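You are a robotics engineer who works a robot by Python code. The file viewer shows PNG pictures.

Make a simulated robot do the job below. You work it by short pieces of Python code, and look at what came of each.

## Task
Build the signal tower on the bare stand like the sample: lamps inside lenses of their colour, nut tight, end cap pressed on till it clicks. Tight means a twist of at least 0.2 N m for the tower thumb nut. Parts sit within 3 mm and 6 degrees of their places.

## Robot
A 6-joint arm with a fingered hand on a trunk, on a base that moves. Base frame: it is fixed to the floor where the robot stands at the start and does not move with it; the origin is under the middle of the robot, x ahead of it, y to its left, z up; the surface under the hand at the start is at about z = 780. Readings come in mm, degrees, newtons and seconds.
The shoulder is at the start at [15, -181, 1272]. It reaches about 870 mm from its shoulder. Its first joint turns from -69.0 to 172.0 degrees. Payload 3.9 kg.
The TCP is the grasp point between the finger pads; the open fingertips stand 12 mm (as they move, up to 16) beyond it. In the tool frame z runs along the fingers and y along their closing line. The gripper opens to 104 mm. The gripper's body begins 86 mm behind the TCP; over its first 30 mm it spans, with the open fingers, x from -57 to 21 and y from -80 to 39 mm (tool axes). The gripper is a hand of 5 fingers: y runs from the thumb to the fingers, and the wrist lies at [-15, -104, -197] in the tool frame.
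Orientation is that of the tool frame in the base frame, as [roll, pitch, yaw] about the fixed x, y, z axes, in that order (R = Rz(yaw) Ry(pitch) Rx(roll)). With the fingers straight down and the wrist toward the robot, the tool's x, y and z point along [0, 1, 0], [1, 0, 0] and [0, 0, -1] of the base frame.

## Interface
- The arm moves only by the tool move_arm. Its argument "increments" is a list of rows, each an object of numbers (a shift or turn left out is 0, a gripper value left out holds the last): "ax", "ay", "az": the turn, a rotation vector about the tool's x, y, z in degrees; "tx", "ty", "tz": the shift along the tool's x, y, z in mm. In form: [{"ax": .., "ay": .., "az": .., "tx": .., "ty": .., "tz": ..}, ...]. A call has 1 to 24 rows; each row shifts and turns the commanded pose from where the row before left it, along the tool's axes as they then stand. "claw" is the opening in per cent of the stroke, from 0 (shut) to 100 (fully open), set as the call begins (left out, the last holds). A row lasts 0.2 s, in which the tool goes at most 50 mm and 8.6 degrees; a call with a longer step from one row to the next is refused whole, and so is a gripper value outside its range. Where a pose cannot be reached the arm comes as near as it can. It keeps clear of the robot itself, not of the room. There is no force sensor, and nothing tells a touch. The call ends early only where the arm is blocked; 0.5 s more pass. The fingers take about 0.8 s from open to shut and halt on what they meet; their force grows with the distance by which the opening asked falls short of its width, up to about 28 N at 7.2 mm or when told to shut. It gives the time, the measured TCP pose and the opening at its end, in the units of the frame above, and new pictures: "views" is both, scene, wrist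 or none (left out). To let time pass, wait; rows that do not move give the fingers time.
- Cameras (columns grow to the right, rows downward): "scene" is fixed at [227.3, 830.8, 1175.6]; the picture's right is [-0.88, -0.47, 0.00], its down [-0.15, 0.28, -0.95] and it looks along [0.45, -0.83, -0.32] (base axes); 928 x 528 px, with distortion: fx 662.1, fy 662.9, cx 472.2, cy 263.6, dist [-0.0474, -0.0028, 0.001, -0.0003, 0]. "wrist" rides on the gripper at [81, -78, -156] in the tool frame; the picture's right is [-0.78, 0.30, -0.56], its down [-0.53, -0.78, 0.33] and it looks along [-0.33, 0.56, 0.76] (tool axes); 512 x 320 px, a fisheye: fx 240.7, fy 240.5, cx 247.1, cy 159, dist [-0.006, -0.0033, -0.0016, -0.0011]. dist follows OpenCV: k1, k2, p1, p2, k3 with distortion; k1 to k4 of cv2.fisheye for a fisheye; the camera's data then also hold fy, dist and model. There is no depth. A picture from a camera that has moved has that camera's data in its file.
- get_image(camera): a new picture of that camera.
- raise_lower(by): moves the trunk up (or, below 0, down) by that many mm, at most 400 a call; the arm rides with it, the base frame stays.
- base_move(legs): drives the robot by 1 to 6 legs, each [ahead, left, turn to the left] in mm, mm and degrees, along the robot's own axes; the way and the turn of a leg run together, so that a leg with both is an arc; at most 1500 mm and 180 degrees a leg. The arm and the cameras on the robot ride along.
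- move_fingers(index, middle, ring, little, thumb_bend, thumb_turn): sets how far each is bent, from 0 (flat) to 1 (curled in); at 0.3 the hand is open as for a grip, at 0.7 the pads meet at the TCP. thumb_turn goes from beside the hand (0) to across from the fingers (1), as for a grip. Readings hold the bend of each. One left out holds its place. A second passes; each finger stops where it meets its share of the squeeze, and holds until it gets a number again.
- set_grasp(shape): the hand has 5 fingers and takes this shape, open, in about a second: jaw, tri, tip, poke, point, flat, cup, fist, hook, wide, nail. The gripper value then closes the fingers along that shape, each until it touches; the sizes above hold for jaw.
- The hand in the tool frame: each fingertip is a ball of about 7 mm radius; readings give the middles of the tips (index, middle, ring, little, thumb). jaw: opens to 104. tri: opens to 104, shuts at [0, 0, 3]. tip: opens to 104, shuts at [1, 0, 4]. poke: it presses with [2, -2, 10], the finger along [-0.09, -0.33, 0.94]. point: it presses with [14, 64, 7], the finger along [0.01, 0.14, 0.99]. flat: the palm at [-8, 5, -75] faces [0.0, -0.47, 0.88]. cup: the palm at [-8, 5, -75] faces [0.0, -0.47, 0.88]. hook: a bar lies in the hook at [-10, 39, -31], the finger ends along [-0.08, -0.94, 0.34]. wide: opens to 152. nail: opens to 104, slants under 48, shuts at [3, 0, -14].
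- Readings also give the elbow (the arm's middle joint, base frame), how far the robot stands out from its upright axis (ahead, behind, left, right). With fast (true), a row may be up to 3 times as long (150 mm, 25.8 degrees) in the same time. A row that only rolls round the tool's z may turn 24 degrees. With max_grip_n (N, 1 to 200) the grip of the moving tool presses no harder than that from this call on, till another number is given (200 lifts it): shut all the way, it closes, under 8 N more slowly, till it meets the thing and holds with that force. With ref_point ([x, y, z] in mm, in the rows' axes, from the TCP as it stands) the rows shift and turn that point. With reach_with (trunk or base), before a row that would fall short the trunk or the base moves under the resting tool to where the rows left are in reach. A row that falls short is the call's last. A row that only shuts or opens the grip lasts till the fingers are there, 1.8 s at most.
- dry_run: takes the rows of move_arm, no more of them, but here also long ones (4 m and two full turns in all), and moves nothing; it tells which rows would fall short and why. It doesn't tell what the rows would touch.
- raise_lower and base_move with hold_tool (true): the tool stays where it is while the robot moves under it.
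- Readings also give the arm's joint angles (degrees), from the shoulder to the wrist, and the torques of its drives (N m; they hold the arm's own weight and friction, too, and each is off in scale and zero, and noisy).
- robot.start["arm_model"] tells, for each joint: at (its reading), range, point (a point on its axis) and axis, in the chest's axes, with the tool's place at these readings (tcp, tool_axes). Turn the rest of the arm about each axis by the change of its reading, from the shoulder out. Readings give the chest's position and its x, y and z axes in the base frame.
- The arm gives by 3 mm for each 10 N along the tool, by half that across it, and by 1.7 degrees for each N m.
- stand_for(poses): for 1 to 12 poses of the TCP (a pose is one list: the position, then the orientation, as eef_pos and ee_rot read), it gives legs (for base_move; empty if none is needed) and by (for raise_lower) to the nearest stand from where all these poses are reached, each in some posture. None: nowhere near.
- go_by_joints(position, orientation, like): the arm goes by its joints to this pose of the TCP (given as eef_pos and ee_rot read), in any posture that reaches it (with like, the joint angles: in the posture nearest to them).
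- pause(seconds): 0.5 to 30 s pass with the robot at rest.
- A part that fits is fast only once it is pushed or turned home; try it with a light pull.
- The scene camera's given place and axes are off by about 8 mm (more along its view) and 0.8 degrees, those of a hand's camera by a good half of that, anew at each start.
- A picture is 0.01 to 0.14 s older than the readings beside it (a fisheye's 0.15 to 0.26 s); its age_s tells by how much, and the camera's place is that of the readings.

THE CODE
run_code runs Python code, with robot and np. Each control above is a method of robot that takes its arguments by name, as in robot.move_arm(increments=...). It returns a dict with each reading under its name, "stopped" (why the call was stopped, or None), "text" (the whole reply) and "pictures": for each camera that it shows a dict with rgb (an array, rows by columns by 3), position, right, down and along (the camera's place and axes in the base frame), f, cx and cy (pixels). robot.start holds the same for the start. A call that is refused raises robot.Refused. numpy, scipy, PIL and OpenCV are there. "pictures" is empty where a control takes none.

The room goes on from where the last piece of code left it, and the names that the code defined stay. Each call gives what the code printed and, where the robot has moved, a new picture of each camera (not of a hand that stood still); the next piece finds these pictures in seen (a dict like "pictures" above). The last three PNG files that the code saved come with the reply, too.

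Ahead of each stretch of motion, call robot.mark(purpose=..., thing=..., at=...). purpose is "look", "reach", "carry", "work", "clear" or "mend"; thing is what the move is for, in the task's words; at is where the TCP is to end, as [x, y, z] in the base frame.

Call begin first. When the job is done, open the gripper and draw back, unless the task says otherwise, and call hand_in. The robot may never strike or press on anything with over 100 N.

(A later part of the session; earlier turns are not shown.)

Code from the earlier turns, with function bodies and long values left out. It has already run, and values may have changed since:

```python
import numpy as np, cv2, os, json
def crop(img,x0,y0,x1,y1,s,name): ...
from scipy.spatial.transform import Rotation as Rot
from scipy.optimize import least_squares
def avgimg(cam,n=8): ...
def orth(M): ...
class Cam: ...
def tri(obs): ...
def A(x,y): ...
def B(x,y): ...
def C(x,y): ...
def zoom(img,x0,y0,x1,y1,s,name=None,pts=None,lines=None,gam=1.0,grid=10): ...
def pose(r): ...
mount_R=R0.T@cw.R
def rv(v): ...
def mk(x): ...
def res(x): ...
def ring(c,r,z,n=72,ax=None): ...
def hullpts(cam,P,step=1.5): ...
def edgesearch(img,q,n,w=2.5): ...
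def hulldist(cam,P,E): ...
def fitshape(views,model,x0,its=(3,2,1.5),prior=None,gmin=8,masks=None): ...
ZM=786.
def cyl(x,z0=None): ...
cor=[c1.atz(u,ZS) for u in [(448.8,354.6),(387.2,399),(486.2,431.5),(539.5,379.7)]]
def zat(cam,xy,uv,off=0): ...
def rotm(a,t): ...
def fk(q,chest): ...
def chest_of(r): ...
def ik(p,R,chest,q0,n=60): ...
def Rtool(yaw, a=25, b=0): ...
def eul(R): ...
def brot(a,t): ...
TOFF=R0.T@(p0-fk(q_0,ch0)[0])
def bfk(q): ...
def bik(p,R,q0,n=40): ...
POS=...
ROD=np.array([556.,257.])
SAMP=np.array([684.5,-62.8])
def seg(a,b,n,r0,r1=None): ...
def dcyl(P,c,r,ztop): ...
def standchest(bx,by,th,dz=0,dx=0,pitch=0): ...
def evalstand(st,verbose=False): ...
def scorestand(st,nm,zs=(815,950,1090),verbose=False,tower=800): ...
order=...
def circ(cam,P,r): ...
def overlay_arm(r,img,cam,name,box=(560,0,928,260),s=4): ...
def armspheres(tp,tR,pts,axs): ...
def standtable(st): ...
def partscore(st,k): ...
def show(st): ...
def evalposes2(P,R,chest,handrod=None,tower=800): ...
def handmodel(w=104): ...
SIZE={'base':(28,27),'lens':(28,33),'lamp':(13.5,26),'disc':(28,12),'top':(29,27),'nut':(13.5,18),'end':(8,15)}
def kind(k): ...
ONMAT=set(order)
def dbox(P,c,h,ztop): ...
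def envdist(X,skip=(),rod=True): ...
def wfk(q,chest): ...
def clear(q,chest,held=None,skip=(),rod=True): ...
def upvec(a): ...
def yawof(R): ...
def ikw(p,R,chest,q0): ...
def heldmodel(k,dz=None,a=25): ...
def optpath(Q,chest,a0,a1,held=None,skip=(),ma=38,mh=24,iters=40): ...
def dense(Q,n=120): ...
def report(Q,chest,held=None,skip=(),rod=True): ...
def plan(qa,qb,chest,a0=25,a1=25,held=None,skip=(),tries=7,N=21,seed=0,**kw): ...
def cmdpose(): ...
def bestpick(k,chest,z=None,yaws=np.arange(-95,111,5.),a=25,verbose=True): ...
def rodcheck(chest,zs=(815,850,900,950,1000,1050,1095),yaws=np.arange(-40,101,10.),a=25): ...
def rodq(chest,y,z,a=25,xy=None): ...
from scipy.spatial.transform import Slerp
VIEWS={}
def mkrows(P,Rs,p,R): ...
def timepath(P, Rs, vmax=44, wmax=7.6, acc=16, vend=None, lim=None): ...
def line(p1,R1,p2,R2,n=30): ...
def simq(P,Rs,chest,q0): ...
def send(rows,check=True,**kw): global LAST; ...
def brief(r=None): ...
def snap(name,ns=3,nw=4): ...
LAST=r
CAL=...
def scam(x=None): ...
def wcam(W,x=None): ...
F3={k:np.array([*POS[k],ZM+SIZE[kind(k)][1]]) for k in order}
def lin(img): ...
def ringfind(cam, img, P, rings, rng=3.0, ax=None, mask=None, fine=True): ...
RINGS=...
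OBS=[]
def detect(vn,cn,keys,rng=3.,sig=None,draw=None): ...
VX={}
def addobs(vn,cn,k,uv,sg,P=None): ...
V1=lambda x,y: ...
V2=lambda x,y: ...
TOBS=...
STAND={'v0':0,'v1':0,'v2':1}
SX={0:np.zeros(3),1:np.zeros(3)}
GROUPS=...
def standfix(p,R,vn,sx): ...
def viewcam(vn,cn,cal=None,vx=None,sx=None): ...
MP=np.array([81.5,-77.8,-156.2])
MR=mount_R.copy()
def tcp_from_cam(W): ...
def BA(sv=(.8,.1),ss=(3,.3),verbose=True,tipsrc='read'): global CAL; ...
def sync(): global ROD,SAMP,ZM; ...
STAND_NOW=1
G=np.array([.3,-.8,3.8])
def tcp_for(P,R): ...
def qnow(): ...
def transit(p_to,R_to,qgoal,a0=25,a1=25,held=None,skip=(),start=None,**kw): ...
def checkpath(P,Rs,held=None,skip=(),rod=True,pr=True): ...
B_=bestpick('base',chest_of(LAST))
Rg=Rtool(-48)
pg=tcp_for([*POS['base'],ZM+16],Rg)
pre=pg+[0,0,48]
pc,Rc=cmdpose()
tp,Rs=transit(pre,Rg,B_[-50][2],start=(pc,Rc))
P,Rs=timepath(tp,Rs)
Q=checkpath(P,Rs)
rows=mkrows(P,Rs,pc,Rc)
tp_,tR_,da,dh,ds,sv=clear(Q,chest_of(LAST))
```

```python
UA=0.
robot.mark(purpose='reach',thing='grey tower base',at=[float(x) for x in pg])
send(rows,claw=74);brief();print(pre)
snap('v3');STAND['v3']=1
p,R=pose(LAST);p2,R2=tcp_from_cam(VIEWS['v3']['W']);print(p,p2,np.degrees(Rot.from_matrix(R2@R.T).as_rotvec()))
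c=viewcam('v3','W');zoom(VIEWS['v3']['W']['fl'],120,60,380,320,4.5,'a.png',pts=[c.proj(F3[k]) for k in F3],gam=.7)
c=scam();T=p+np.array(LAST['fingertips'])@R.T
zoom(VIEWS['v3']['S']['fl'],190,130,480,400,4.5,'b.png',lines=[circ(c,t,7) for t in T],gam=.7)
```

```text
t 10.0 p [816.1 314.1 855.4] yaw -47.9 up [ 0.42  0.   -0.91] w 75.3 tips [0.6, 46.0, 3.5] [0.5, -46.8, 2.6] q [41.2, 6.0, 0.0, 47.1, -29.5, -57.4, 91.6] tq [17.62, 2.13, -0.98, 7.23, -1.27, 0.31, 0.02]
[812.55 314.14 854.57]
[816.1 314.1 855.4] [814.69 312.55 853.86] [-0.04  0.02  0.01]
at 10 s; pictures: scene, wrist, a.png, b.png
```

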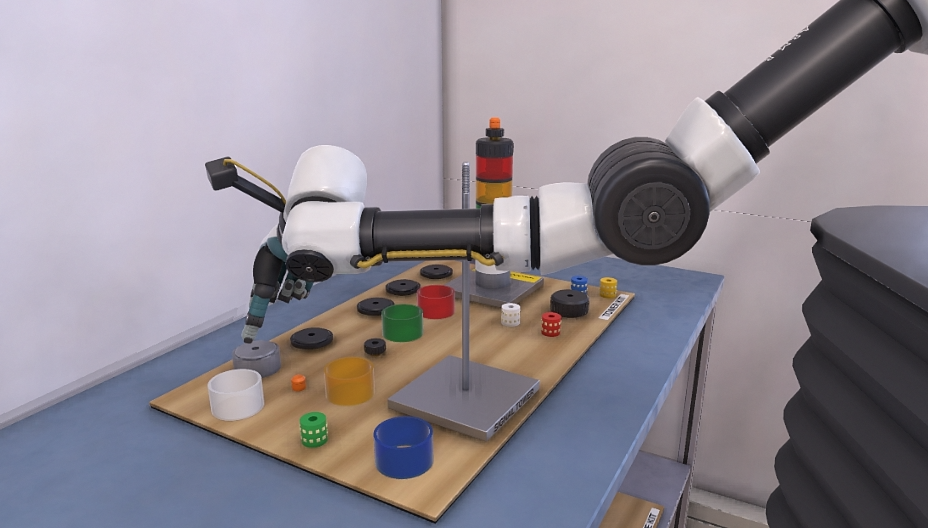

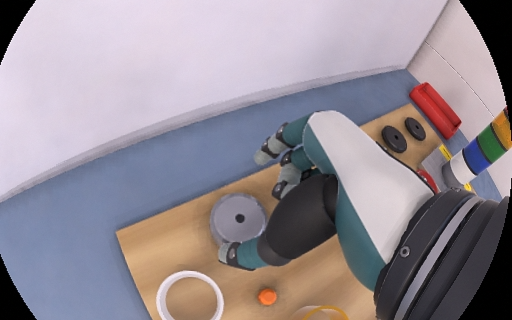

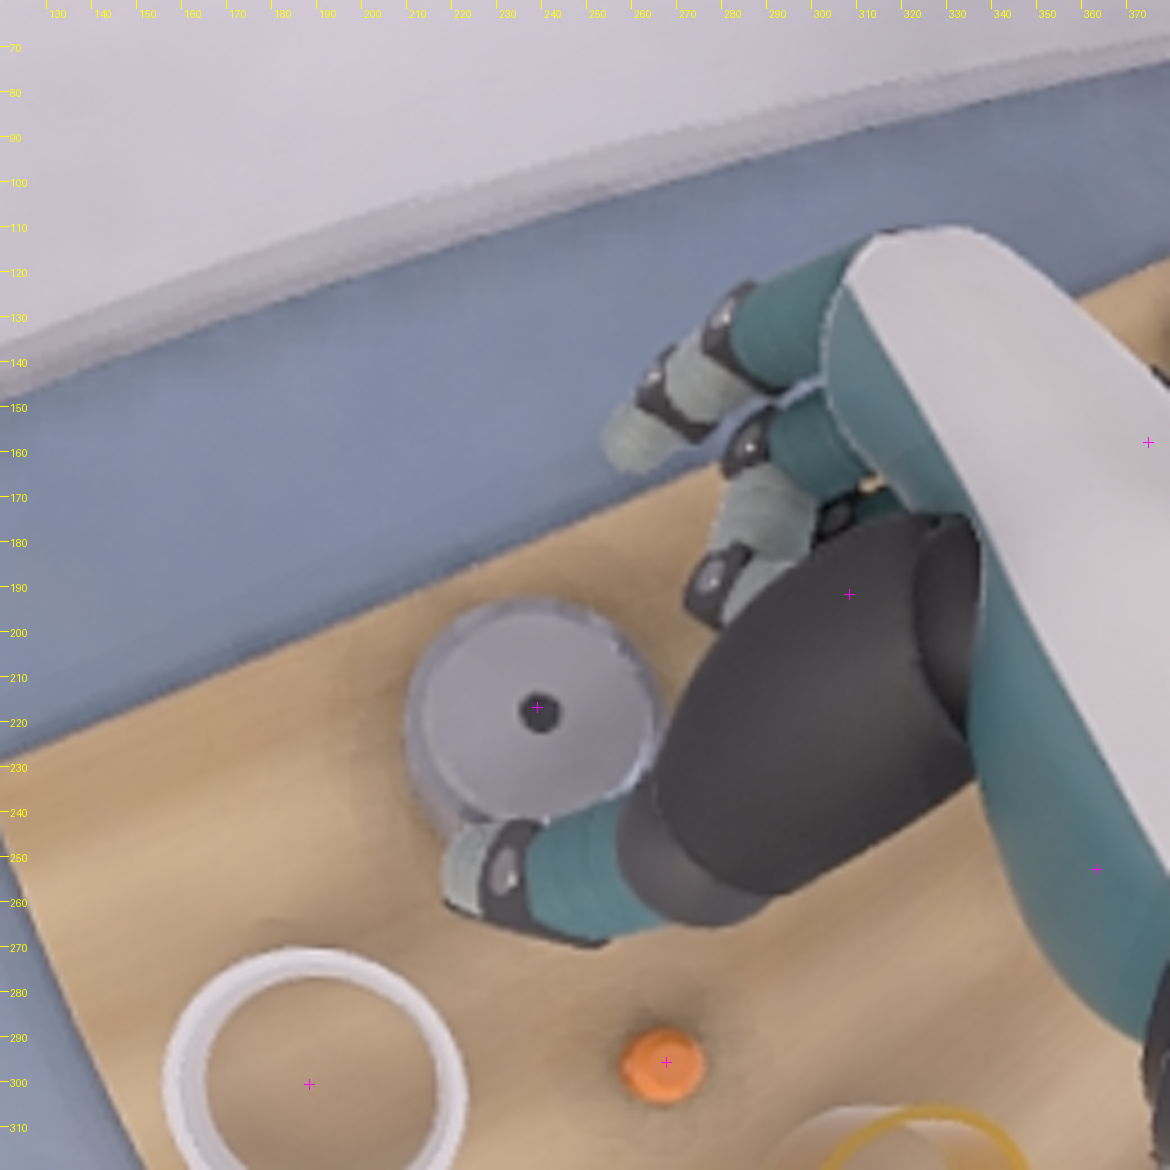

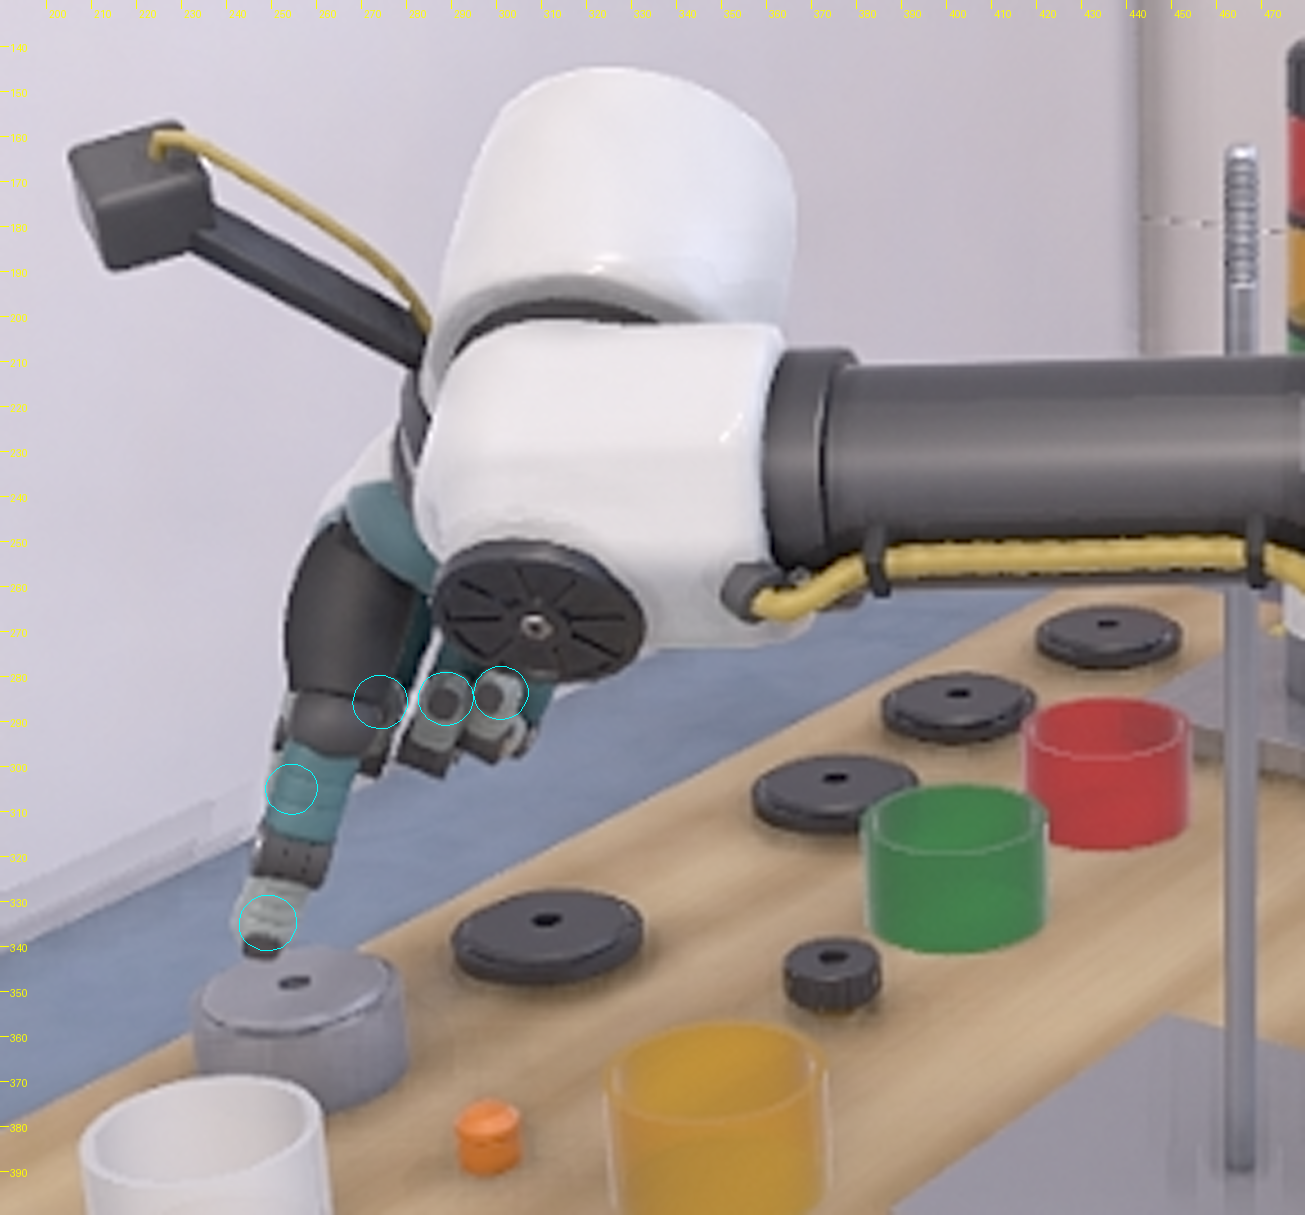

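```python
inimg=lambda Q:(Q[:,0]>2)&(Q[:,0]<509)&(Q[:,1]>2)&(Q[:,1]<317)
detect('v3','W',['base','disc3','disc4'],3.,draw='c.png')
c=viewcam('v3','W');uv,sc=ringfind(c,VIEWS['v3']['W']['fl'],F3['lensW'],RINGS['lens'][:2]+RINGS['lens'][3:],3,mask=inimg);print(uv-c.proj(F3['lensW']));addobs('v3','W','lensW',uv,.35)
uv,sc=ringfind(c,VIEWS['v3']['W']['fl'],F3['end'],[(7.7,-4,0)],3);print(uv-c.proj(F3['end']));addobs('v3','W','end',uv,.5)
V3=lambda x,y:(190+(x+.5)/4.5-.5,130+(y+.5)/4.5-.5)
TOBS+=[('v3','S',4,V3(265,918),.7),('v3','S',2,V3(441,700),.7),('v3','S',3,V3(497,695),.7)]
OBS[:]=[o for o in OBS if o[2]!='matBL']
BA(tipsrc='cam',verbose=False);BA(tipsrc='read',verbose=False);BA(tipsrc='cam')
overlay_arm(LAST,VIEWS['v3']['S']['fl'],scam(),'a.png',box=(180,100,760,380),s=2.6)
```

```text
v3 W base [239.5  217.99] [0.55 1.15] 24.1
v3 W disc3 [395.91 136.78] [-0.15  0.25] 15.7
v3 W disc4 [416.83 126.82] [0.05 0.4 ] 17.7
[0.65 1.65]
[1.15 0.75]
cost 17.3 n 228 114 CAL {'S': array([10.51, -0.68, -4.39, -0.17,  0.18,  0.28]), 'W': array([-1.13,  3.14, -2.13, -0.03, -0.2 ,  0.07])} sd {'S': array([3.94, 3.38, 1.42, 0.07, 0.1 , 0.21]), 'W': array([0.56, 0.67, 0.87, 0.12, 0.12, 0.16])} SX {0: array([0., 0., 0.]), 1: array([ 3.44,  1.33, -0.02])}
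cost 20.9 n 228 114 CAL {'S': array([10.87, -1.45, -3.53, -0.13,  0.16,  0.26]), 'W': array([-1.81,  2.86, -2.83, -0.02, -0.19,  0.08])} sd {'S': array([3.96, 3.4 , 1.38, 0.07, 0.1 , 0.21]), 'W': array([0.63, 0.67, 0.89, 0.12, 0.12, 0.16])} SX {0: array([0., 0., 0.]), 1: array([ 3.02,  0.65, -0.06])}
cost 17.3 n 228 114 CAL {'S': array([10.51, -0.68, -4.39, -0.17,  0.18,  0.28]), 'W': array([-1.13,  3.14, -2.13, -0.03, -0.2 ,  0.07])} sd {'S': array([3.94, 3.38, 1.42, 0.07, 0.1 , 0.21]), 'W': array([0.56, 0.67, 0.87, 0.12, 0.12, 0.16])} SX {0: array([0., 0., 0.]), 1: array([ 3.44,  1.33, -0.02])}
v0 [-0.14 -0.12  0.18  0.06 -0.07 -0.04]
v1 [-0.12  0.05 -0.68 -0.04  0.13  0.22]
v2 [-0.12  0.19  0.27  0.04  0.02  0.02]
v3 [ 0.29 -0.1   0.15 -0.01 -0.03 -0.02]
outliers [(('v1', 'W', 'sampend'), [-0.4, -0.8]), (('v0', 'S', 'tip0'), [-0.7, -0.4]), (('v0', 'W', 'tip4'), [-1.8, -0.4]), (('v0', 'W', 'tip0'), [0.8, 0.4]), (('v0', 'W', 'tip2'), [0.1, 1.3]), (('v2', 'W', 'tip4'), [1.0, 0.3]), (('v3', 'S', 'tip4'), [-0.3, 1.2])]
base [816.19 316.87 814.91] [2.46 2.24 1.06]
disc1 [808.48 226.17 798.74] [2.2  1.93 1.09]
disc2 [800.17  94.28 798.77] [1.88 1.68 1.09]
disc3 [809.8    8.21 798.74] [1.76 1.71 1.09]
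disc4 [802.43 -82.06 798.79] [1.63 1.48 1.09]
end [737.28 328.59 802.01] [2.42 2.17 1.16]
lampB [ 557.79 -116.26  812.97] [1.15 1.03 0.97]
lampG [650.51 401.48 812.93] [2.57 2.16 0.97]
lampR [540.12  43.78 812.94] [1.42 1.32 0.97]
lampW [603.37  40.24 812.93] [1.46 1.31 0.97]
lampY [ 514.32 -132.15  812.95] [1.12 1.   0.97]
lensB [552.19 385.63 819.93] [2.43 2.12 0.97]
lensG [717.8  144.24 819.92] [1.86 1.68 0.97]
lensR [717.79  56.77 819.93] [1.67 1.51 0.97]
lensW [767.71 393.7  819.95] [2.64 2.34 0.96]
lensY [678.6  308.72 819.93] [2.35 2.13 0.97]
matBR [ 858.46 -164.39  787.02] [2.09 1.87 1.15]
matFR [ 478.9  -161.73  787.03] [1.23 1.19 1.14]
nut [713.04 213.39 803.52] [2.02 1.79 1.08]
rodfoot [555.99 257.71 801.39] [2.04 1.82 1.1 ]
rodtop [ 555.94  257.68 1055.11] [2.04 1.81 0.79]
sampend [ 683.67  -61.96 1061.35] [1.6  1.68 1.03]
stc1 [614.6  193.47 801.34] [1.93 1.8  1.1 ]
stc4 [491.19 198.35 801.35] [1.91 2.   1.1 ]
top [544.11 -38.33 813.99] [1.26 1.14 1.01]
at 10 s; pictures: c.png, a.png
```

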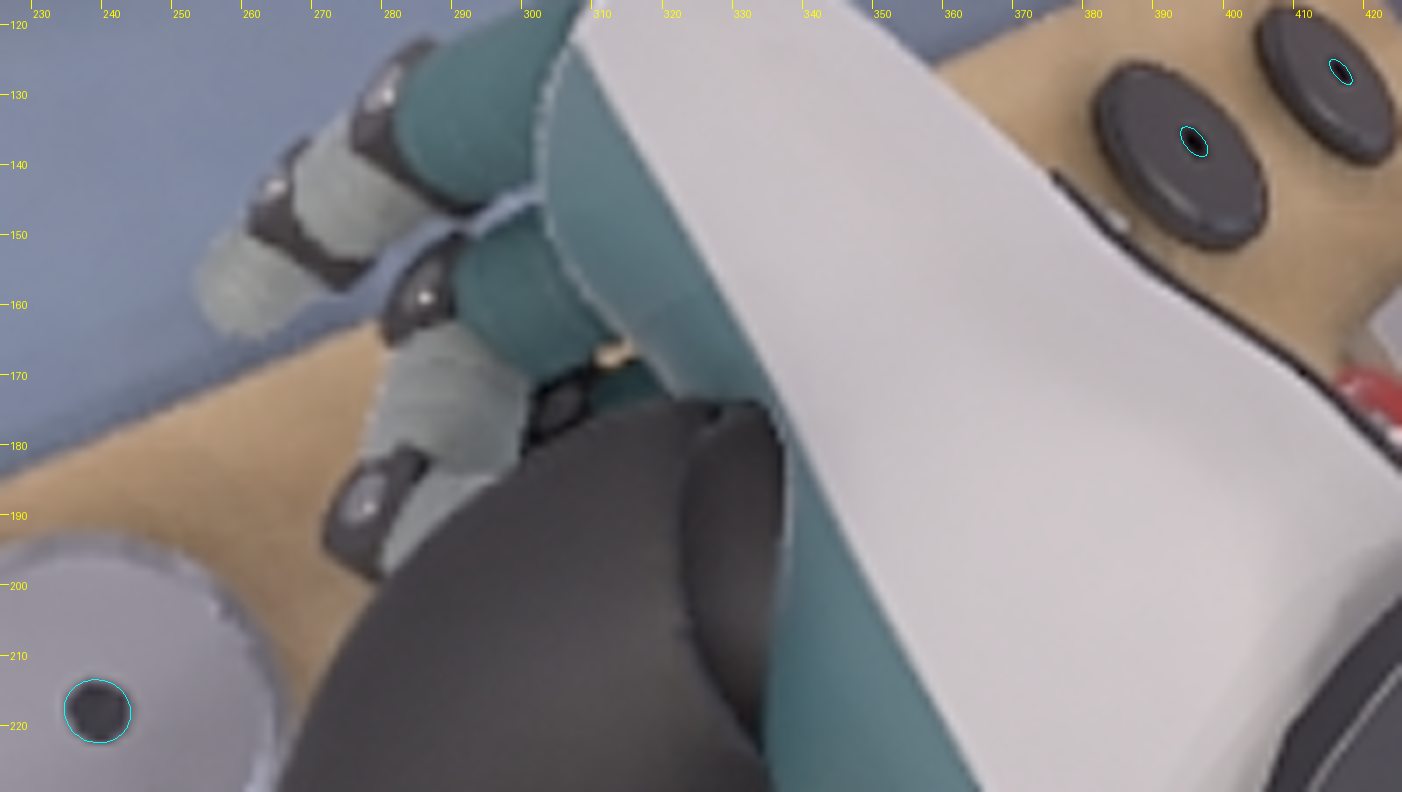

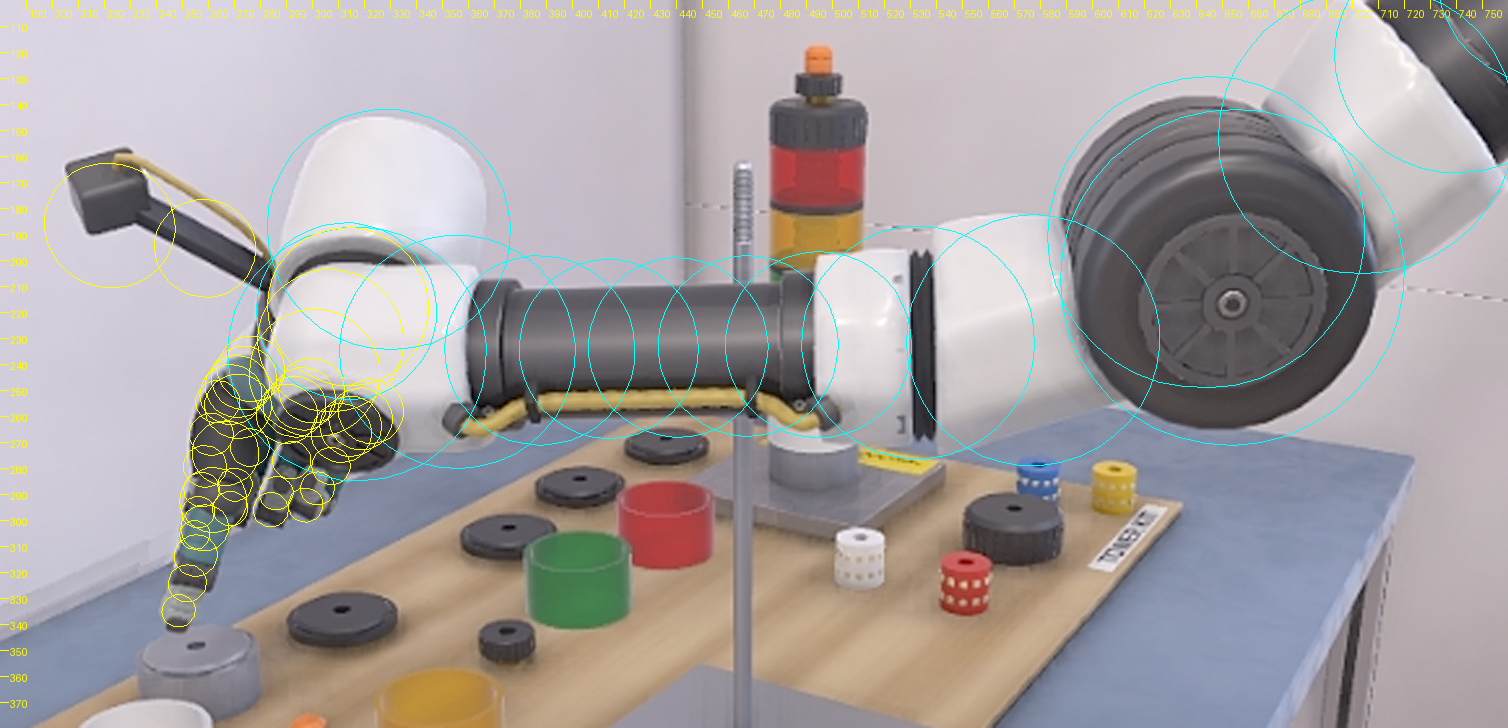

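```python
G=np.array([.4,0,3.7])
def handmodel(w=104):
    y=w/2+8;f=(y-7)/52
    H=[]
    for x in (9,-18,-45): H+=seg((x,30,-74),(x,-35,-108),4,14)
    H+=seg((-15,-50,-120),(-15,-75,-158),3,27,32)
    H+=[(85,-85,-166,22),(55,-80,-163,11),(30,-76,-160,11)]
    pip=(7,36+16*f,-30);H+=seg((13,38,-66),pip,3,10)+seg(pip,(0,y,4),4,9,7)[1:]
    H+=[(-9,43,-48,9),(-9,43,-29,8),(-9,18,-27,8),(-29,39,-50,9),(-28,38,-34,8),(-26,14,-35,8),(-47,35,-55,9),(-45,35,-44,8),(-40,13,-43,8)]
    H+=seg((8,-28,-88),(4,-25-20*f,-48),3,14)+seg((4,-25-20*f,-48),(1,-y,3),5,11,8)[1:]
    return np.array(H)
def truepose(vn):
    p,R=tcp_from_cam(VIEWS[vn]['W']);p,R=standfix(p,R,vn,SX[STAND[vn]]);x=VX.get(vn,np.zeros(6));cp=Cam(VIEWS[vn]['W']).pos;M=rv(x[3:])
    return M@(p-cp)+cp+x[:3],M@R
def descend_rows(pc,Rc,d,Rto=None,vmax=22,side_first=True):
    # lateral part of d is done in the first half of the way
    t=np.linspace(0,1,40);sm=lambda u:np.clip(u,0,1)**2*(3-2*np.clip(u,0,1));w=sm(t/.55)
    P=pc+np.outer(w,[d[0],d[1],0])+np.outer(t,[0,0,d[2]]);Rto=Rc if Rto is None else Rto
    Rs=Slerp([0,1],Rot.from_matrix(np.array([Rc,Rto])))(w).as_matrix()
    return timepath(P,Rs,vmax=vmax,acc=9)
sync();HAND=handmodel(74)
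pt,Rt=truepose('v3');want=tcp_for([*F3['base'][:2],ZM+16],Rt);d=want-pt;print(ZM,d)
pc,Rc=cmdpose();P,Rs=descend_rows(pc,Rc,d);checkpath(P,Rs,skip=('base',))
send(mkrows(P,Rs,pc,Rc));brief()
snap('v4',0,3);STAND['v4']=1;print(truepose('v4')[0],want)
send([{}],check=False,claw=0,max_grip_n=14);brief();print(LAST['text'])
snap('v5');STAND['v5']=1
for n,f in (('v4','a.png'),('v5','b.png')):
    c=viewcam(n,'W');p,R=truepose(n);T=p+np.array(VIEWS[n]['r']['fingertips'])@R.T
    zoom(VIEWS[n]['W']['fl'],180,130,320,280,6,f,pts=[c.proj(F3['base'])],lines=[circ(c,T[0],7),circ(c,T[4],8)],gam=.7)
zoom(VIEWS['v5']['S']['fl'],200,290,330,400,8,'c.png',gam=.7)
```

```text
786.9327446365957 [ -3.72   2.17 -47.91]
rows 4 ikerr 0.1 {'arm': 32, 'hand': 8, 'own': 108, 'sv': 56, 'jm': 28, 'L': 40, 'turn': 0} max dq [1. 0. 0. 4. 2. 3. 3.]
t 11.2 p [810.1 317.  807.9] yaw -47.9 up [ 0.42  0.   -0.91] w 75.3 tips [0.6, 46.0, 3.5] [0.5, -46.8, 2.6] q [41.8, 5.3, 0.0, 36.5, -34.3, -49.1, 98.7] tq [18.07, 1.66, -1.21, 7.14, -1.15, 0.36, 0.12]
[813.62 317.54 808.83] [814.76 315.59 806.12]
t 13.0 p [810.1 317.5 807.8] yaw -48.0 up [ 0.42  0.   -0.91] w 49.0 tips [0.1, 29.5, 3.8] [-0.2, -33.7, 3.3] q [41.8, 5.3, 0.0, 36.3, -34.4, -49.0, 98.8] tq [17.84, 2.27, -0.98, 7.1, -1.11, 0.29, -0.01]
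time_s: 13.0
eef_pos: [810.1, 317.5, 807.8]
ee_rot: [179.8, -24.8, 42.1]
grip_width: 49.0
shape: tip
bend: [0.52, 0.97, 0.99, 1.0, 0.51, 1.0]
fingertips: [[0.1, 29.5, 3.8], [-9.0, -3.9, -53.2], [-25.0, -7.2, -60.5], [-35.7, -6.8, -66.8], [-0.2, -33.7, 3.3]]
joint angles: [41.8, 5.3, 0.0, 36.3, -34.4, -49.0, 98.8]
joint torques: [17.84, 2.27, -0.98, 7.1, -1.11, 0.29, -0.01]
elbow: [375.6, 255.5, 1043.5]
joints allow a turn about the tool's z of: [20.0, -100.0]
trunk travel left (down, up): [-375.0, 82.0]
robot x, y, heading: [51.3, 322.4, 28.6]
stands out: [684.0, 316.0, 284.0, 420.0]
chest position: [32.9, 309.4, 1271.1]
chest axes: [[0.8804, 0.4738, -0.0209], [-0.4739, 0.8806, 0.0024], [0.0195, 0.0078, 0.9998]]
at 13 s; pictures: scene, wrist, a.png, b.png, c.png
```

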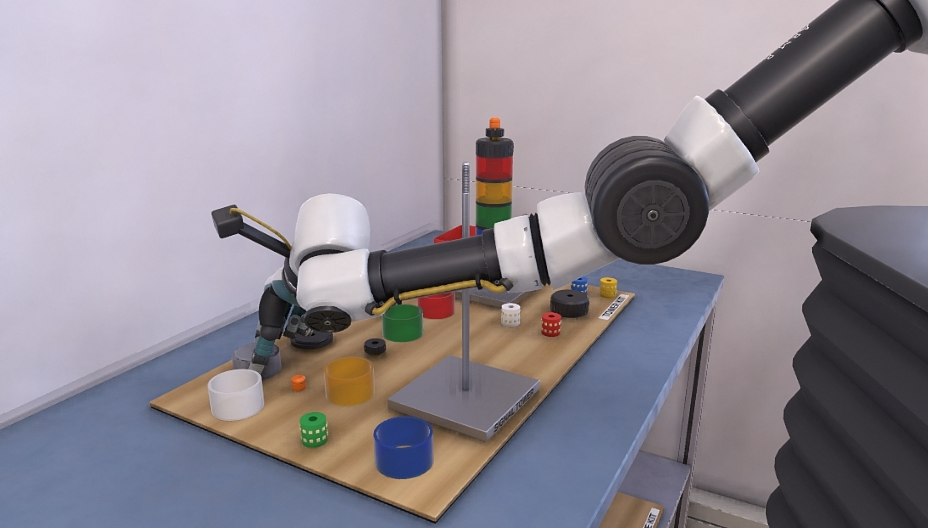

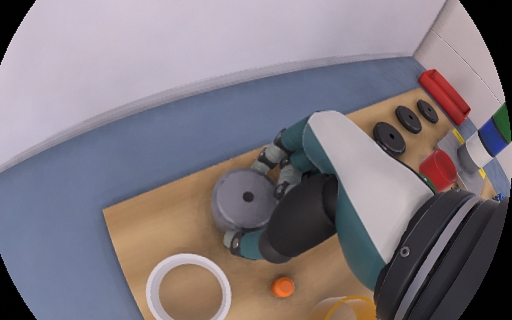

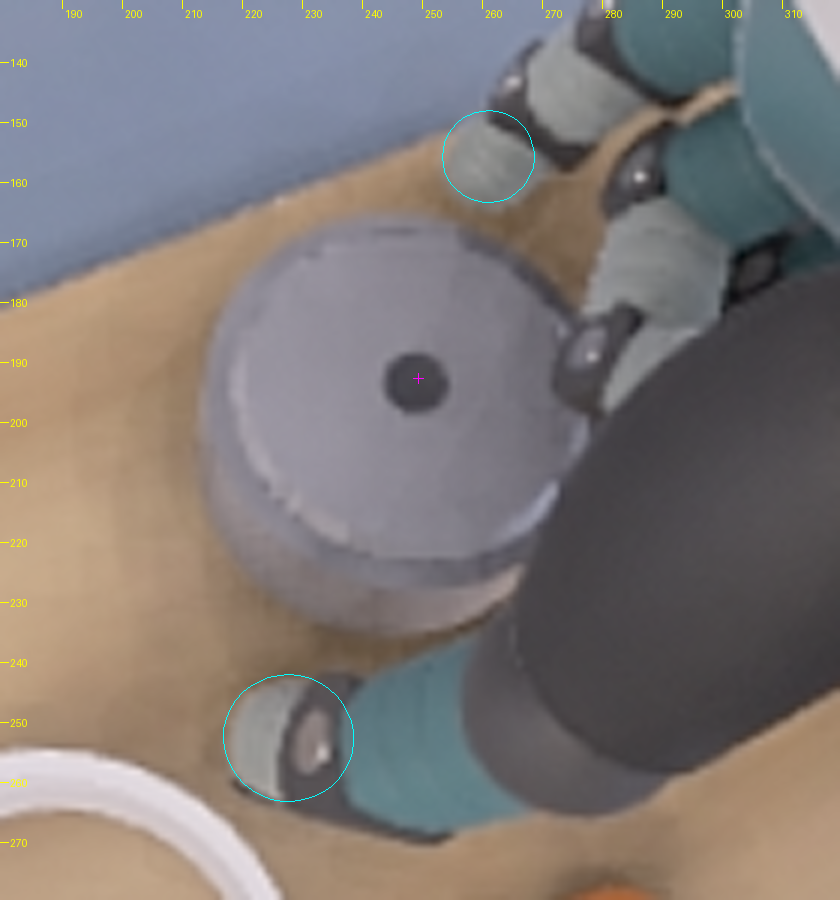

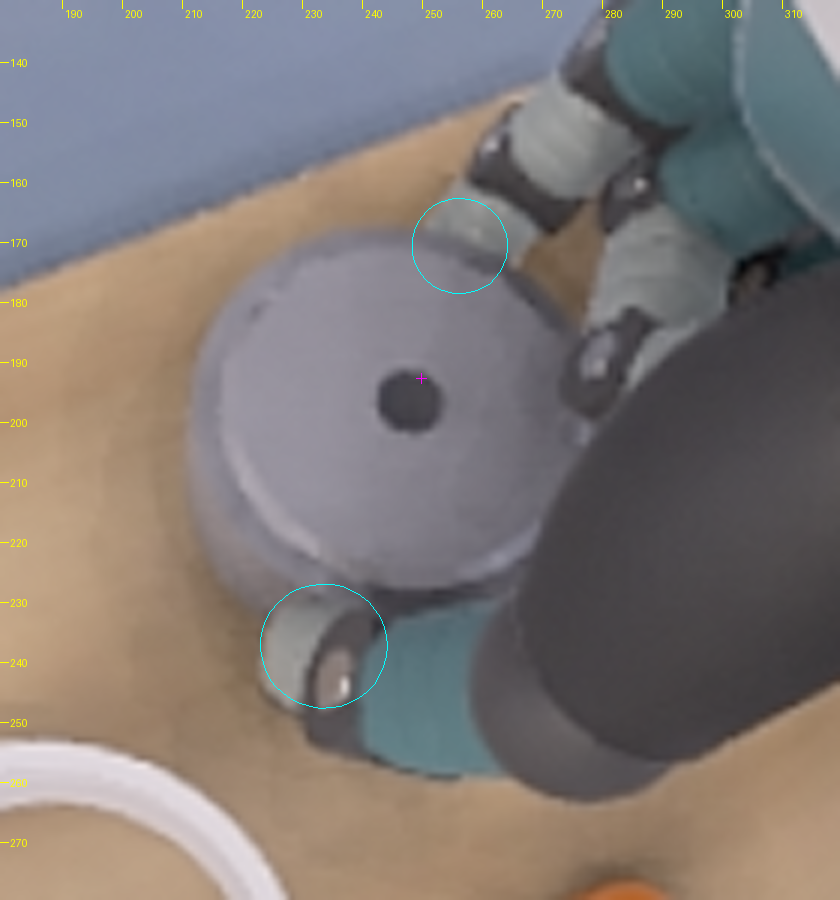

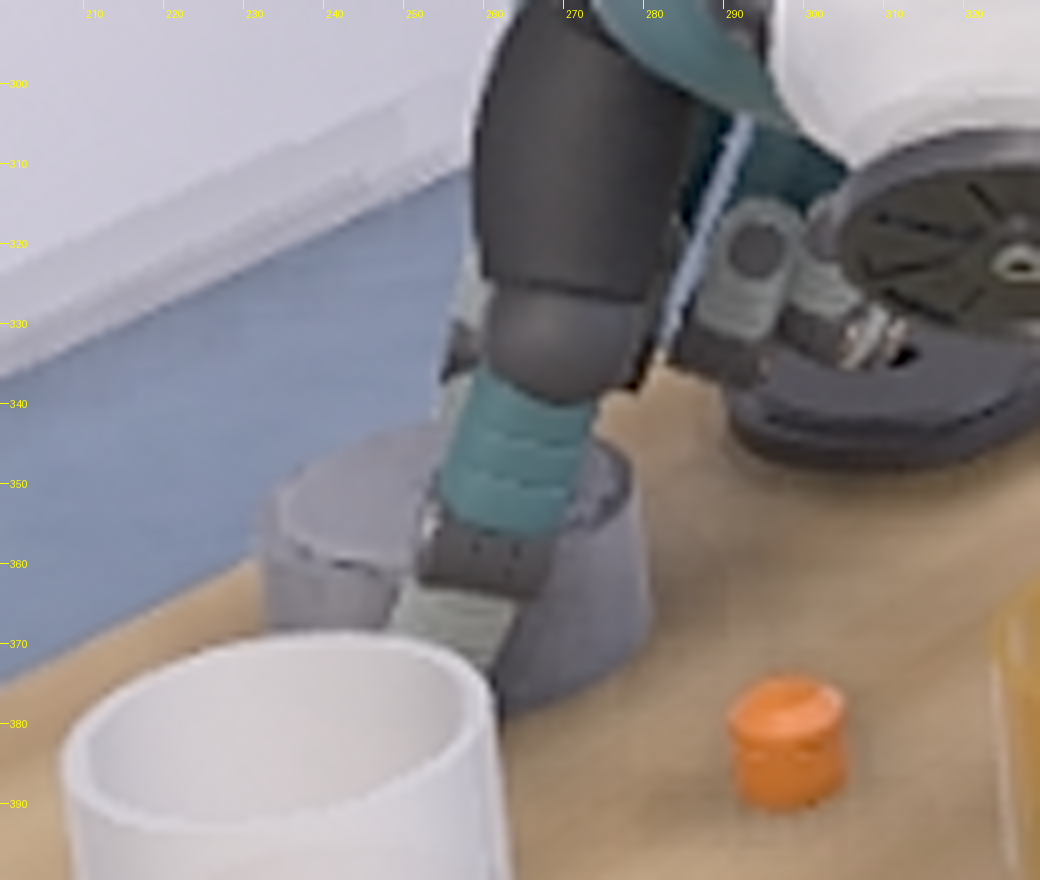

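```python
detect('v4','W',['base','disc2','disc3','disc4'],3.)
def extra(vn,keys=('lensW','end')):
    c=viewcam(vn,'W');img=VIEWS[vn]['W']['fl']
    if 'lensW' in keys: uv,sc=ringfind(c,img,F3['lensW'],RINGS['lens'][:2]+RINGS['lens'][3:],3,mask=inimg);print(uv-c.proj(F3['lensW']));addobs(vn,'W','lensW',uv,.35)
    if 'end' in keys: uv,sc=ringfind(c,img,F3['end'],[(7.7,-4,0)],3);print(uv-c.proj(F3['end']));addobs(vn,'W','end',uv,.5)
extra('v4');detect('v5','W',['disc2','disc3','disc4'],3.);extra('v5')
BA(tipsrc='cam',sv=(1.5,.12),verbose=False)
for n in ('v3','v4','v5'):print(n,VX[n],'true',truepose(n)[0],'cam',tcp_from_cam(VIEWS[n]['W'])[0],'read',pose(VIEWS[n]['r'])[0])
def radprof(cam,img,P,rs,dz=0,mask=None):
    out=[]
    for r in rs: out.append(ringfind(cam,img,P,[(r,dz,0)],.01,mask=mask)[1])
    return np.array(out)
c=viewcam('v4','W');img=VIEWS['v4']['W']['fl']
L=[c.proj(ring(F3['base'],r,dz)) for r,dz in((4.25,0),(23,0),(25,-3.5),(28,-3.5),(28,-28))]
zoom(img,195,150,300,250,10,'a.png',lines=L,gam=.9)
c=viewcam('v5','W');img=VIEWS['v5']['W']['fl'];uv,sc=ringfind(c,img,F3['base'],[(4.25,0,1)],6);Pb=c.atz(uv,F3['base'][2]);print(Pb,F3['base'])
L=[c.proj(ring(Pb,r,dz)) for r,dz in((4.25,0),(23,0),(25,-3.5),(28,-3.5),(28,-28))]
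zoom(img,195,150,300,250,10,'b.png',lines=L,gam=.9)
```

```text
v4 W base [248.93 193.38] [-0.45  0.7 ] 20.0
v4 W disc2 [389.99 138.14] [-1.6   0.85] 17.6
v4 W disc3 [408.69 118.48] [-1.5  0.6] 18.0
v4 W disc4 [427.91 110.78] [-1.1  0.4] 18.8
[ 0.35 -0.4 ]
[-0.8 -1.2]
v5 W disc2 [391.52 135.83] [-0.35 -1.4 ] 17.7
v5 W disc3 [410.37 116.73] [-0.05 -1.1 ] 18.6
v5 W disc4 [428.97 109.03] [-0.25 -1.3 ] 18.8
[-0.5 -1.6]
[ 0.   -1.45]
cost 19.8 n 262 126 CAL {'S': array([10.04, -0.1 , -4.02, -0.15,  0.18,  0.28]), 'W': array([-1.11,  3.04, -2.42, -0.04, -0.2 ,  0.11])} sd {'S': array([4.11, 3.6 , 1.65, 0.07, 0.1 , 0.22]), 'W': array([0.57, 0.68, 0.9 , 0.13, 0.13, 0.17])} SX {0: array([0., 0., 0.]), 1: array([ 2.99,  1.89, -0.05])}
v3 [ 0.81 -0.25  0.12  0.01 -0.03  0.01] true [818.6  313.51 853.99] cam [814.69 312.55 853.86] read [816.1 314.1 855.4]
v4 [ 0.2   0.43  2.34 -0.04 -0.   -0.06] true [813.32 317.93 811.22] cam [810.18 316.52 808.83] read [810.1 317.  807.9]
v5 [-0.55  0.09 -1.01  0.05  0.01 -0.04] true [812.67 318.32 807.72] cam [810.31 316.93 808.8 ] read [810.1 317.5 807.8]
[812.76 320.83 814.74] [816.32 316.92 814.74]
at 13 s; pictures: a.png, b.png
```

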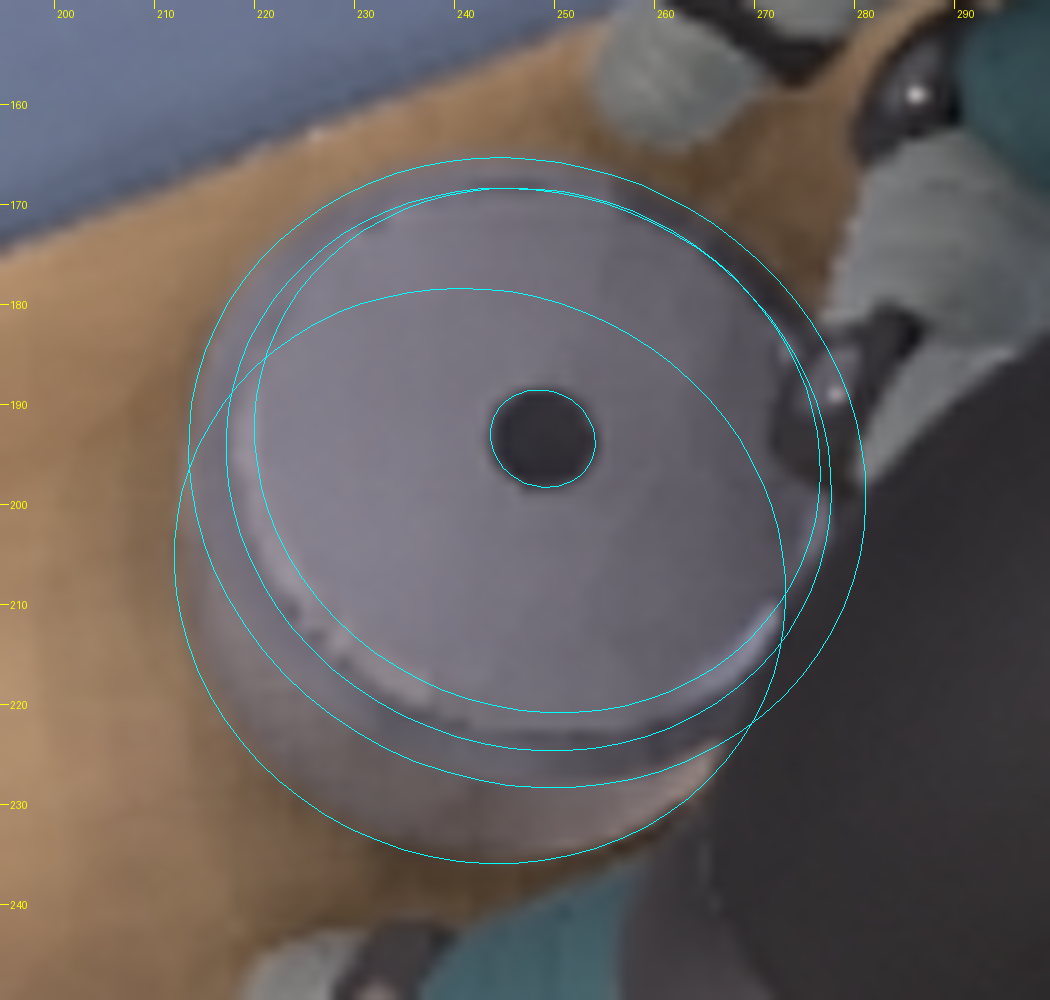

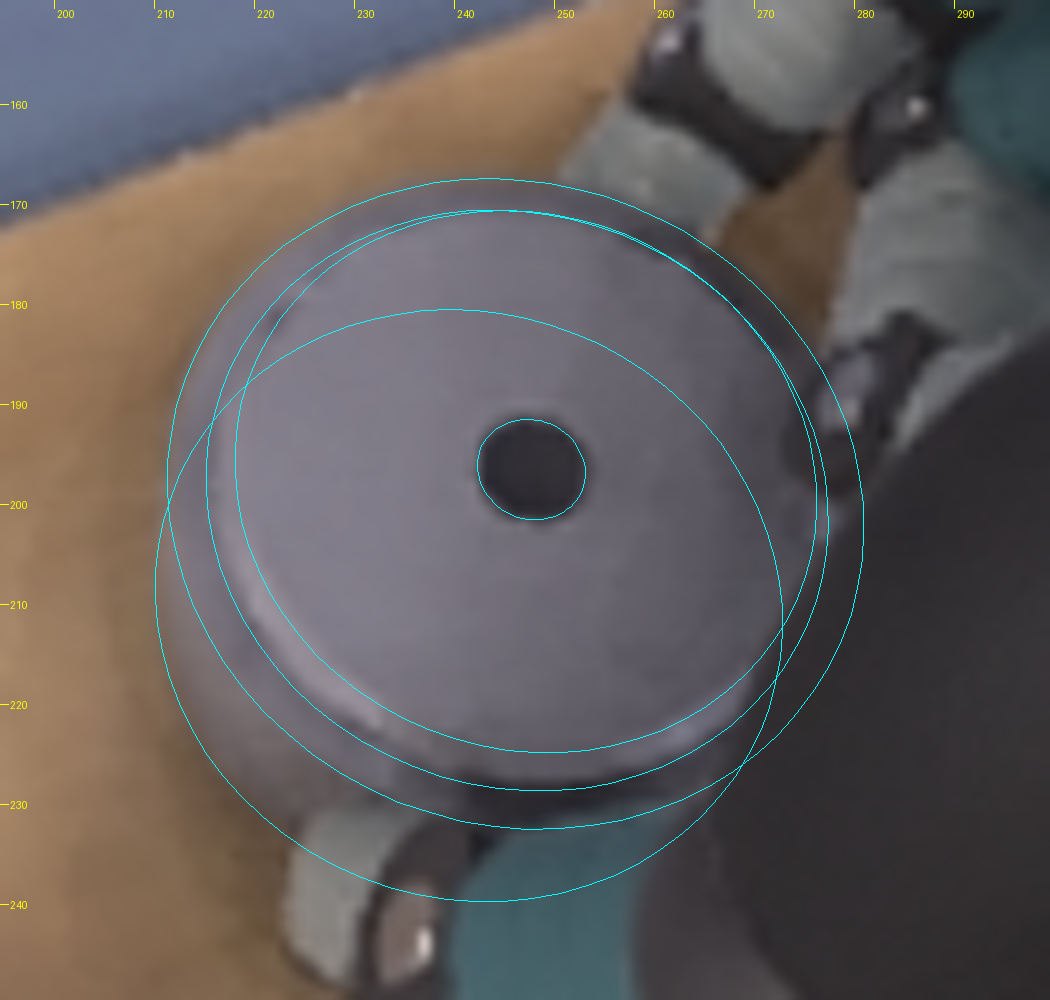

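```python
OBS[:]=[o for o in OBS if o[0]!='v4']
BA(tipsrc='cam',sv=(1.,.1),verbose=False);sync()
def toread(P):  # world (fit) -> frame of the readings at this stand
    sx=SX[STAND_NOW];b=np.array([*LAST['robot x, y, heading'][:2],0]);return rv([0,0,-sx[2]])@(np.array(P)-b-[sx[0],sx[1],0])+b
def inhand(vn,k,ztop,rng=6,P0=None):
    c=viewcam(vn,'W');img=VIEWS[vn]['W']['fl'];p,R=truepose(vn)
    P0=np.array([*(p+R@G)[:2],ztop]) if P0 is None else P0
    rings=RINGS[kind(k)] if kind(k)!='lens' else [(28,0,0),(25,0,0)]
    uv,sc=ringfind(c,img,P0,rings,rng);P=c.atz(uv,ztop);return R.T@(P-p),uv,P
HT,uv,Pb=inhand('v5','base',F3['base'][2]);print(HT,uv,Pb)
HELD={'k':'base','top':HT,'h':27.7,'uv':uv};ONMAT.discard('base')
def liftcarry(yaw,gap=12,lift=32,a=25,a0=25,seed=0,go=True,**kw):
    k=HELD['k'];chest=chest_of(LAST);pc,Rc=cmdpose();Rr=Rtool(yaw,a)
    topw=toread(F3['rodtop'])+[0,0,gap+HELD['h']];p_to=topw-Rr@HELD['top']
    hm=heldmodel(k,dz=HELD['h']-(HELD['top']-G)@upvec(a),a=a)
    P1,R1=line(pc,Rc,pc+[0,0,lift],Rc,12)
    P2,R2=transit(p_to,Rr,rodq(chest,yaw,p_to[2],a),a0,a,held=hm,start=(P1[-1],Rc),seed=seed,**kw)
    Pd=np.vstack([P1,P2[1:]]);Rd=np.concatenate([R1,R2[1:]]);lim=np.r_[np.full(len(P1),22.),np.full(len(P2)-1,99.)]
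    P,Rs=timepath(Pd,Rd,lim=lim);Q=checkpath(P,Rs,hm);checkpath(P[3:],Rs[3:],hm);print(np.c_[P,yawof(Rs)][::2].round().tolist())
    rows=mkrows(P,Rs,pc,Rc)+[{}];return rows,p_to
HAND=handmodel(56)
rodcheck(chest_of(LAST),yaws=[55,60,65,70,75,80])
rows,p_to=liftcarry(68);print(len(rows),robot.dry_run(increments=rows[:24])['text'])
```

```text
cost 18.3 n 244 120 CAL {'S': array([10.76, -0.92, -4.24, -0.16,  0.17,  0.27]), 'W': array([-1.03,  3.16, -2.07, -0.02, -0.21,  0.1 ])} sd {'S': array([3.91, 3.39, 1.51, 0.07, 0.1 , 0.21]), 'W': array([0.55, 0.66, 0.85, 0.12, 0.12, 0.16])} SX {0: array([0., 0., 0.]), 1: array([ 3.1 ,  1.55, -0.06])}
[ 4.33 -1.69 -5.61] [247.87 196.43] [812.76 320.26 815.21]
rod 55 [  1.  39.   0.  98.  74. -70. -17.] [ 13.  78.   0. 120. 104. -66.  11.] {'arm': 51, 'hand': 4, 'own': 157, 'sv': 23, 'jm': 24, 'L': 280, 'turn': 0}
rod 60 [  4.  38.   0.  96.  75. -74. -23.] [ 18.  71.   0. 117. 103. -76.   7.] {'arm': 49, 'hand': 4, 'own': 155, 'sv': 33, 'jm': 27, 'L': 280, 'turn': 0}
rod 65 [  7.  37.   0.  93.  76. -79. -28.] [ 22.  65.   0. 115. 103. -84.   3.] {'arm': 48, 'hand': 4, 'own': 153, 'sv': 41, 'jm': 29, 'L': 280, 'turn': 0}
rod 70 [ 10.  35.   0.  90.  76. -84. -32.] [ 26.  61.   0. 112. 103. -91.  -0.] {'arm': 47, 'hand': 4, 'own': 150, 'sv': 48, 'jm': 24, 'L': 280, 'turn': 0}
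rod 75 [ 13.  34.   0.  87.  76. -88. -37.] [ 29.  57.   0. 109. 103. -98.  -4.] {'arm': 47, 'hand': 4, 'own': 148, 'sv': 54, 'jm': 17, 'L': 280, 'turn': 0}
rod 80 [ 16.  33.   0.  84.  75. -93. -42.] [  32.   53.    0.  106.  103. -103.   -7.] {'arm': 47, 'hand': 4, 'own': 145, 'sv': 60, 'jm': 12, 'L': 280, 'turn': 0}
transit {'arm': 35, 'hand': 9, 'own': 79, 'sv': 46, 'jm': 24, 'L': 408, 'turn': 116} 14654
rows 19 ikerr 0.1 {'arm': 35, 'hand': 9, 'own': 79, 'sv': 46, 'jm': 24, 'L': 427, 'turn': 116} max dq [ 4.  6.  0. 12. 11.  5. 11.]
rows 16 ikerr 0.2 {'arm': 37, 'hand': 9, 'own': 79, 'sv': 46, 'jm': 24, 'L': 343, 'turn': 103} max dq [ 2.  6.  0. 10. 11.  5.  9.]
[[809.0, 316.0, 819.0, -48.0], [793.0, 327.0, 861.0, -42.0], [752.0, 346.0, 916.0, -28.0], [716.0, 352.0, 964.0, -13.0], [689.0, 344.0, 1002.0, 2.0], [663.0, 331.0, 1037.0, 17.0], [636.0, 315.0, 1068.0, 32.0], [605.0, 295.0, 1093.0, 46.0], [572.0, 271.0, 1098.0, 61.0], [555.0, 257.0, 1088.0, 68.0]]
20 every row is in reach
fingertips at the last pose, as now bent (base frame): [[564.0, 286.0, 1084.0], [582.0, 243.0, 1132.0], [597.0, 233.0, 1133.0], [609.0, 228.0, 1133.0], [541.0, 227.0, 1085.0]]
at 13 s; pictures: scene, wrist
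```

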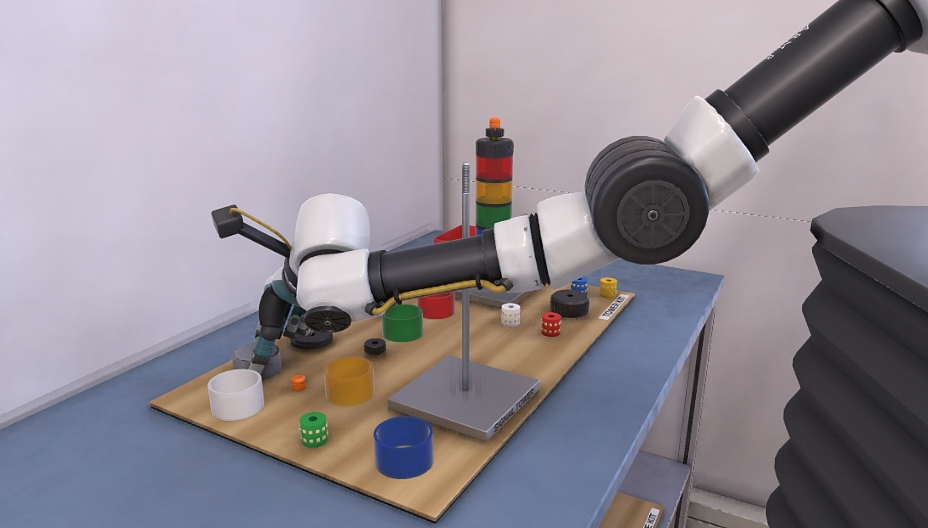

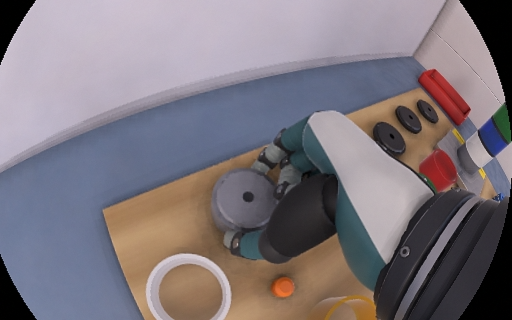

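```python
robot.mark(purpose='carry',thing='grey tower base',at=[float(ROD[0]),float(ROD[1]),822.])
send(rows);brief();print(p_to)
snap('v6',4,4);STAND['v6']=1
def showrod(vn,names=('a.png','b.png'),P=None,ax=None):
    v=VIEWS[vn];p,R=truepose(vn);P=p+R@HELD['top'] if P is None else P;r=SIZE[kind(HELD['k'])][0];h=HELD['h']
    rl=np.array([[*F3['rodtop'][:2],z] for z in np.linspace(801,F3['rodtop'][2],20)])
    for cn,f in zip('SW',names):
        c=viewcam(vn,cn);u=c.proj(P);L=[c.proj(ring(P,4.5,0,ax=ax)),c.proj(ring(P,r,0,ax=ax)),c.proj(ring(P,r,-h,ax=ax)),(c.proj(rl),(255,0,255)),(c.proj(ring(F3['rodtop'],4,0)),(255,0,255))]
        if cn=='S': zoom(v[cn]['fl'],u[0]-60,u[1]-45,u[0]+60,u[1]+75,9,f,lines=L,gam=.8)
        else: zoom(v[cn]['fl'],u[0]-75,u[1]-55,u[0]+65,320,6,f,lines=L,gam=.8)
showrod('v6')
```

```text
t 17.9 p [ 552.7  257.5 1089.2] yaw 68.0 up [ 0.42  0.   -0.91] w 48.1 tips [0.1, 29.5, 3.8] [-0.2, -33.7, 3.3] q [24.0, 60.7, 0.0, 113.2, 101.0, -88.6, 1.0] tq [10.75, 10.86, -1.12, 2.43, -0.2, 0.48, 0.03]
[ 555.05  257.49 1088.12]
at 18 s; pictures: scene, wrist, a.png, b.png
```

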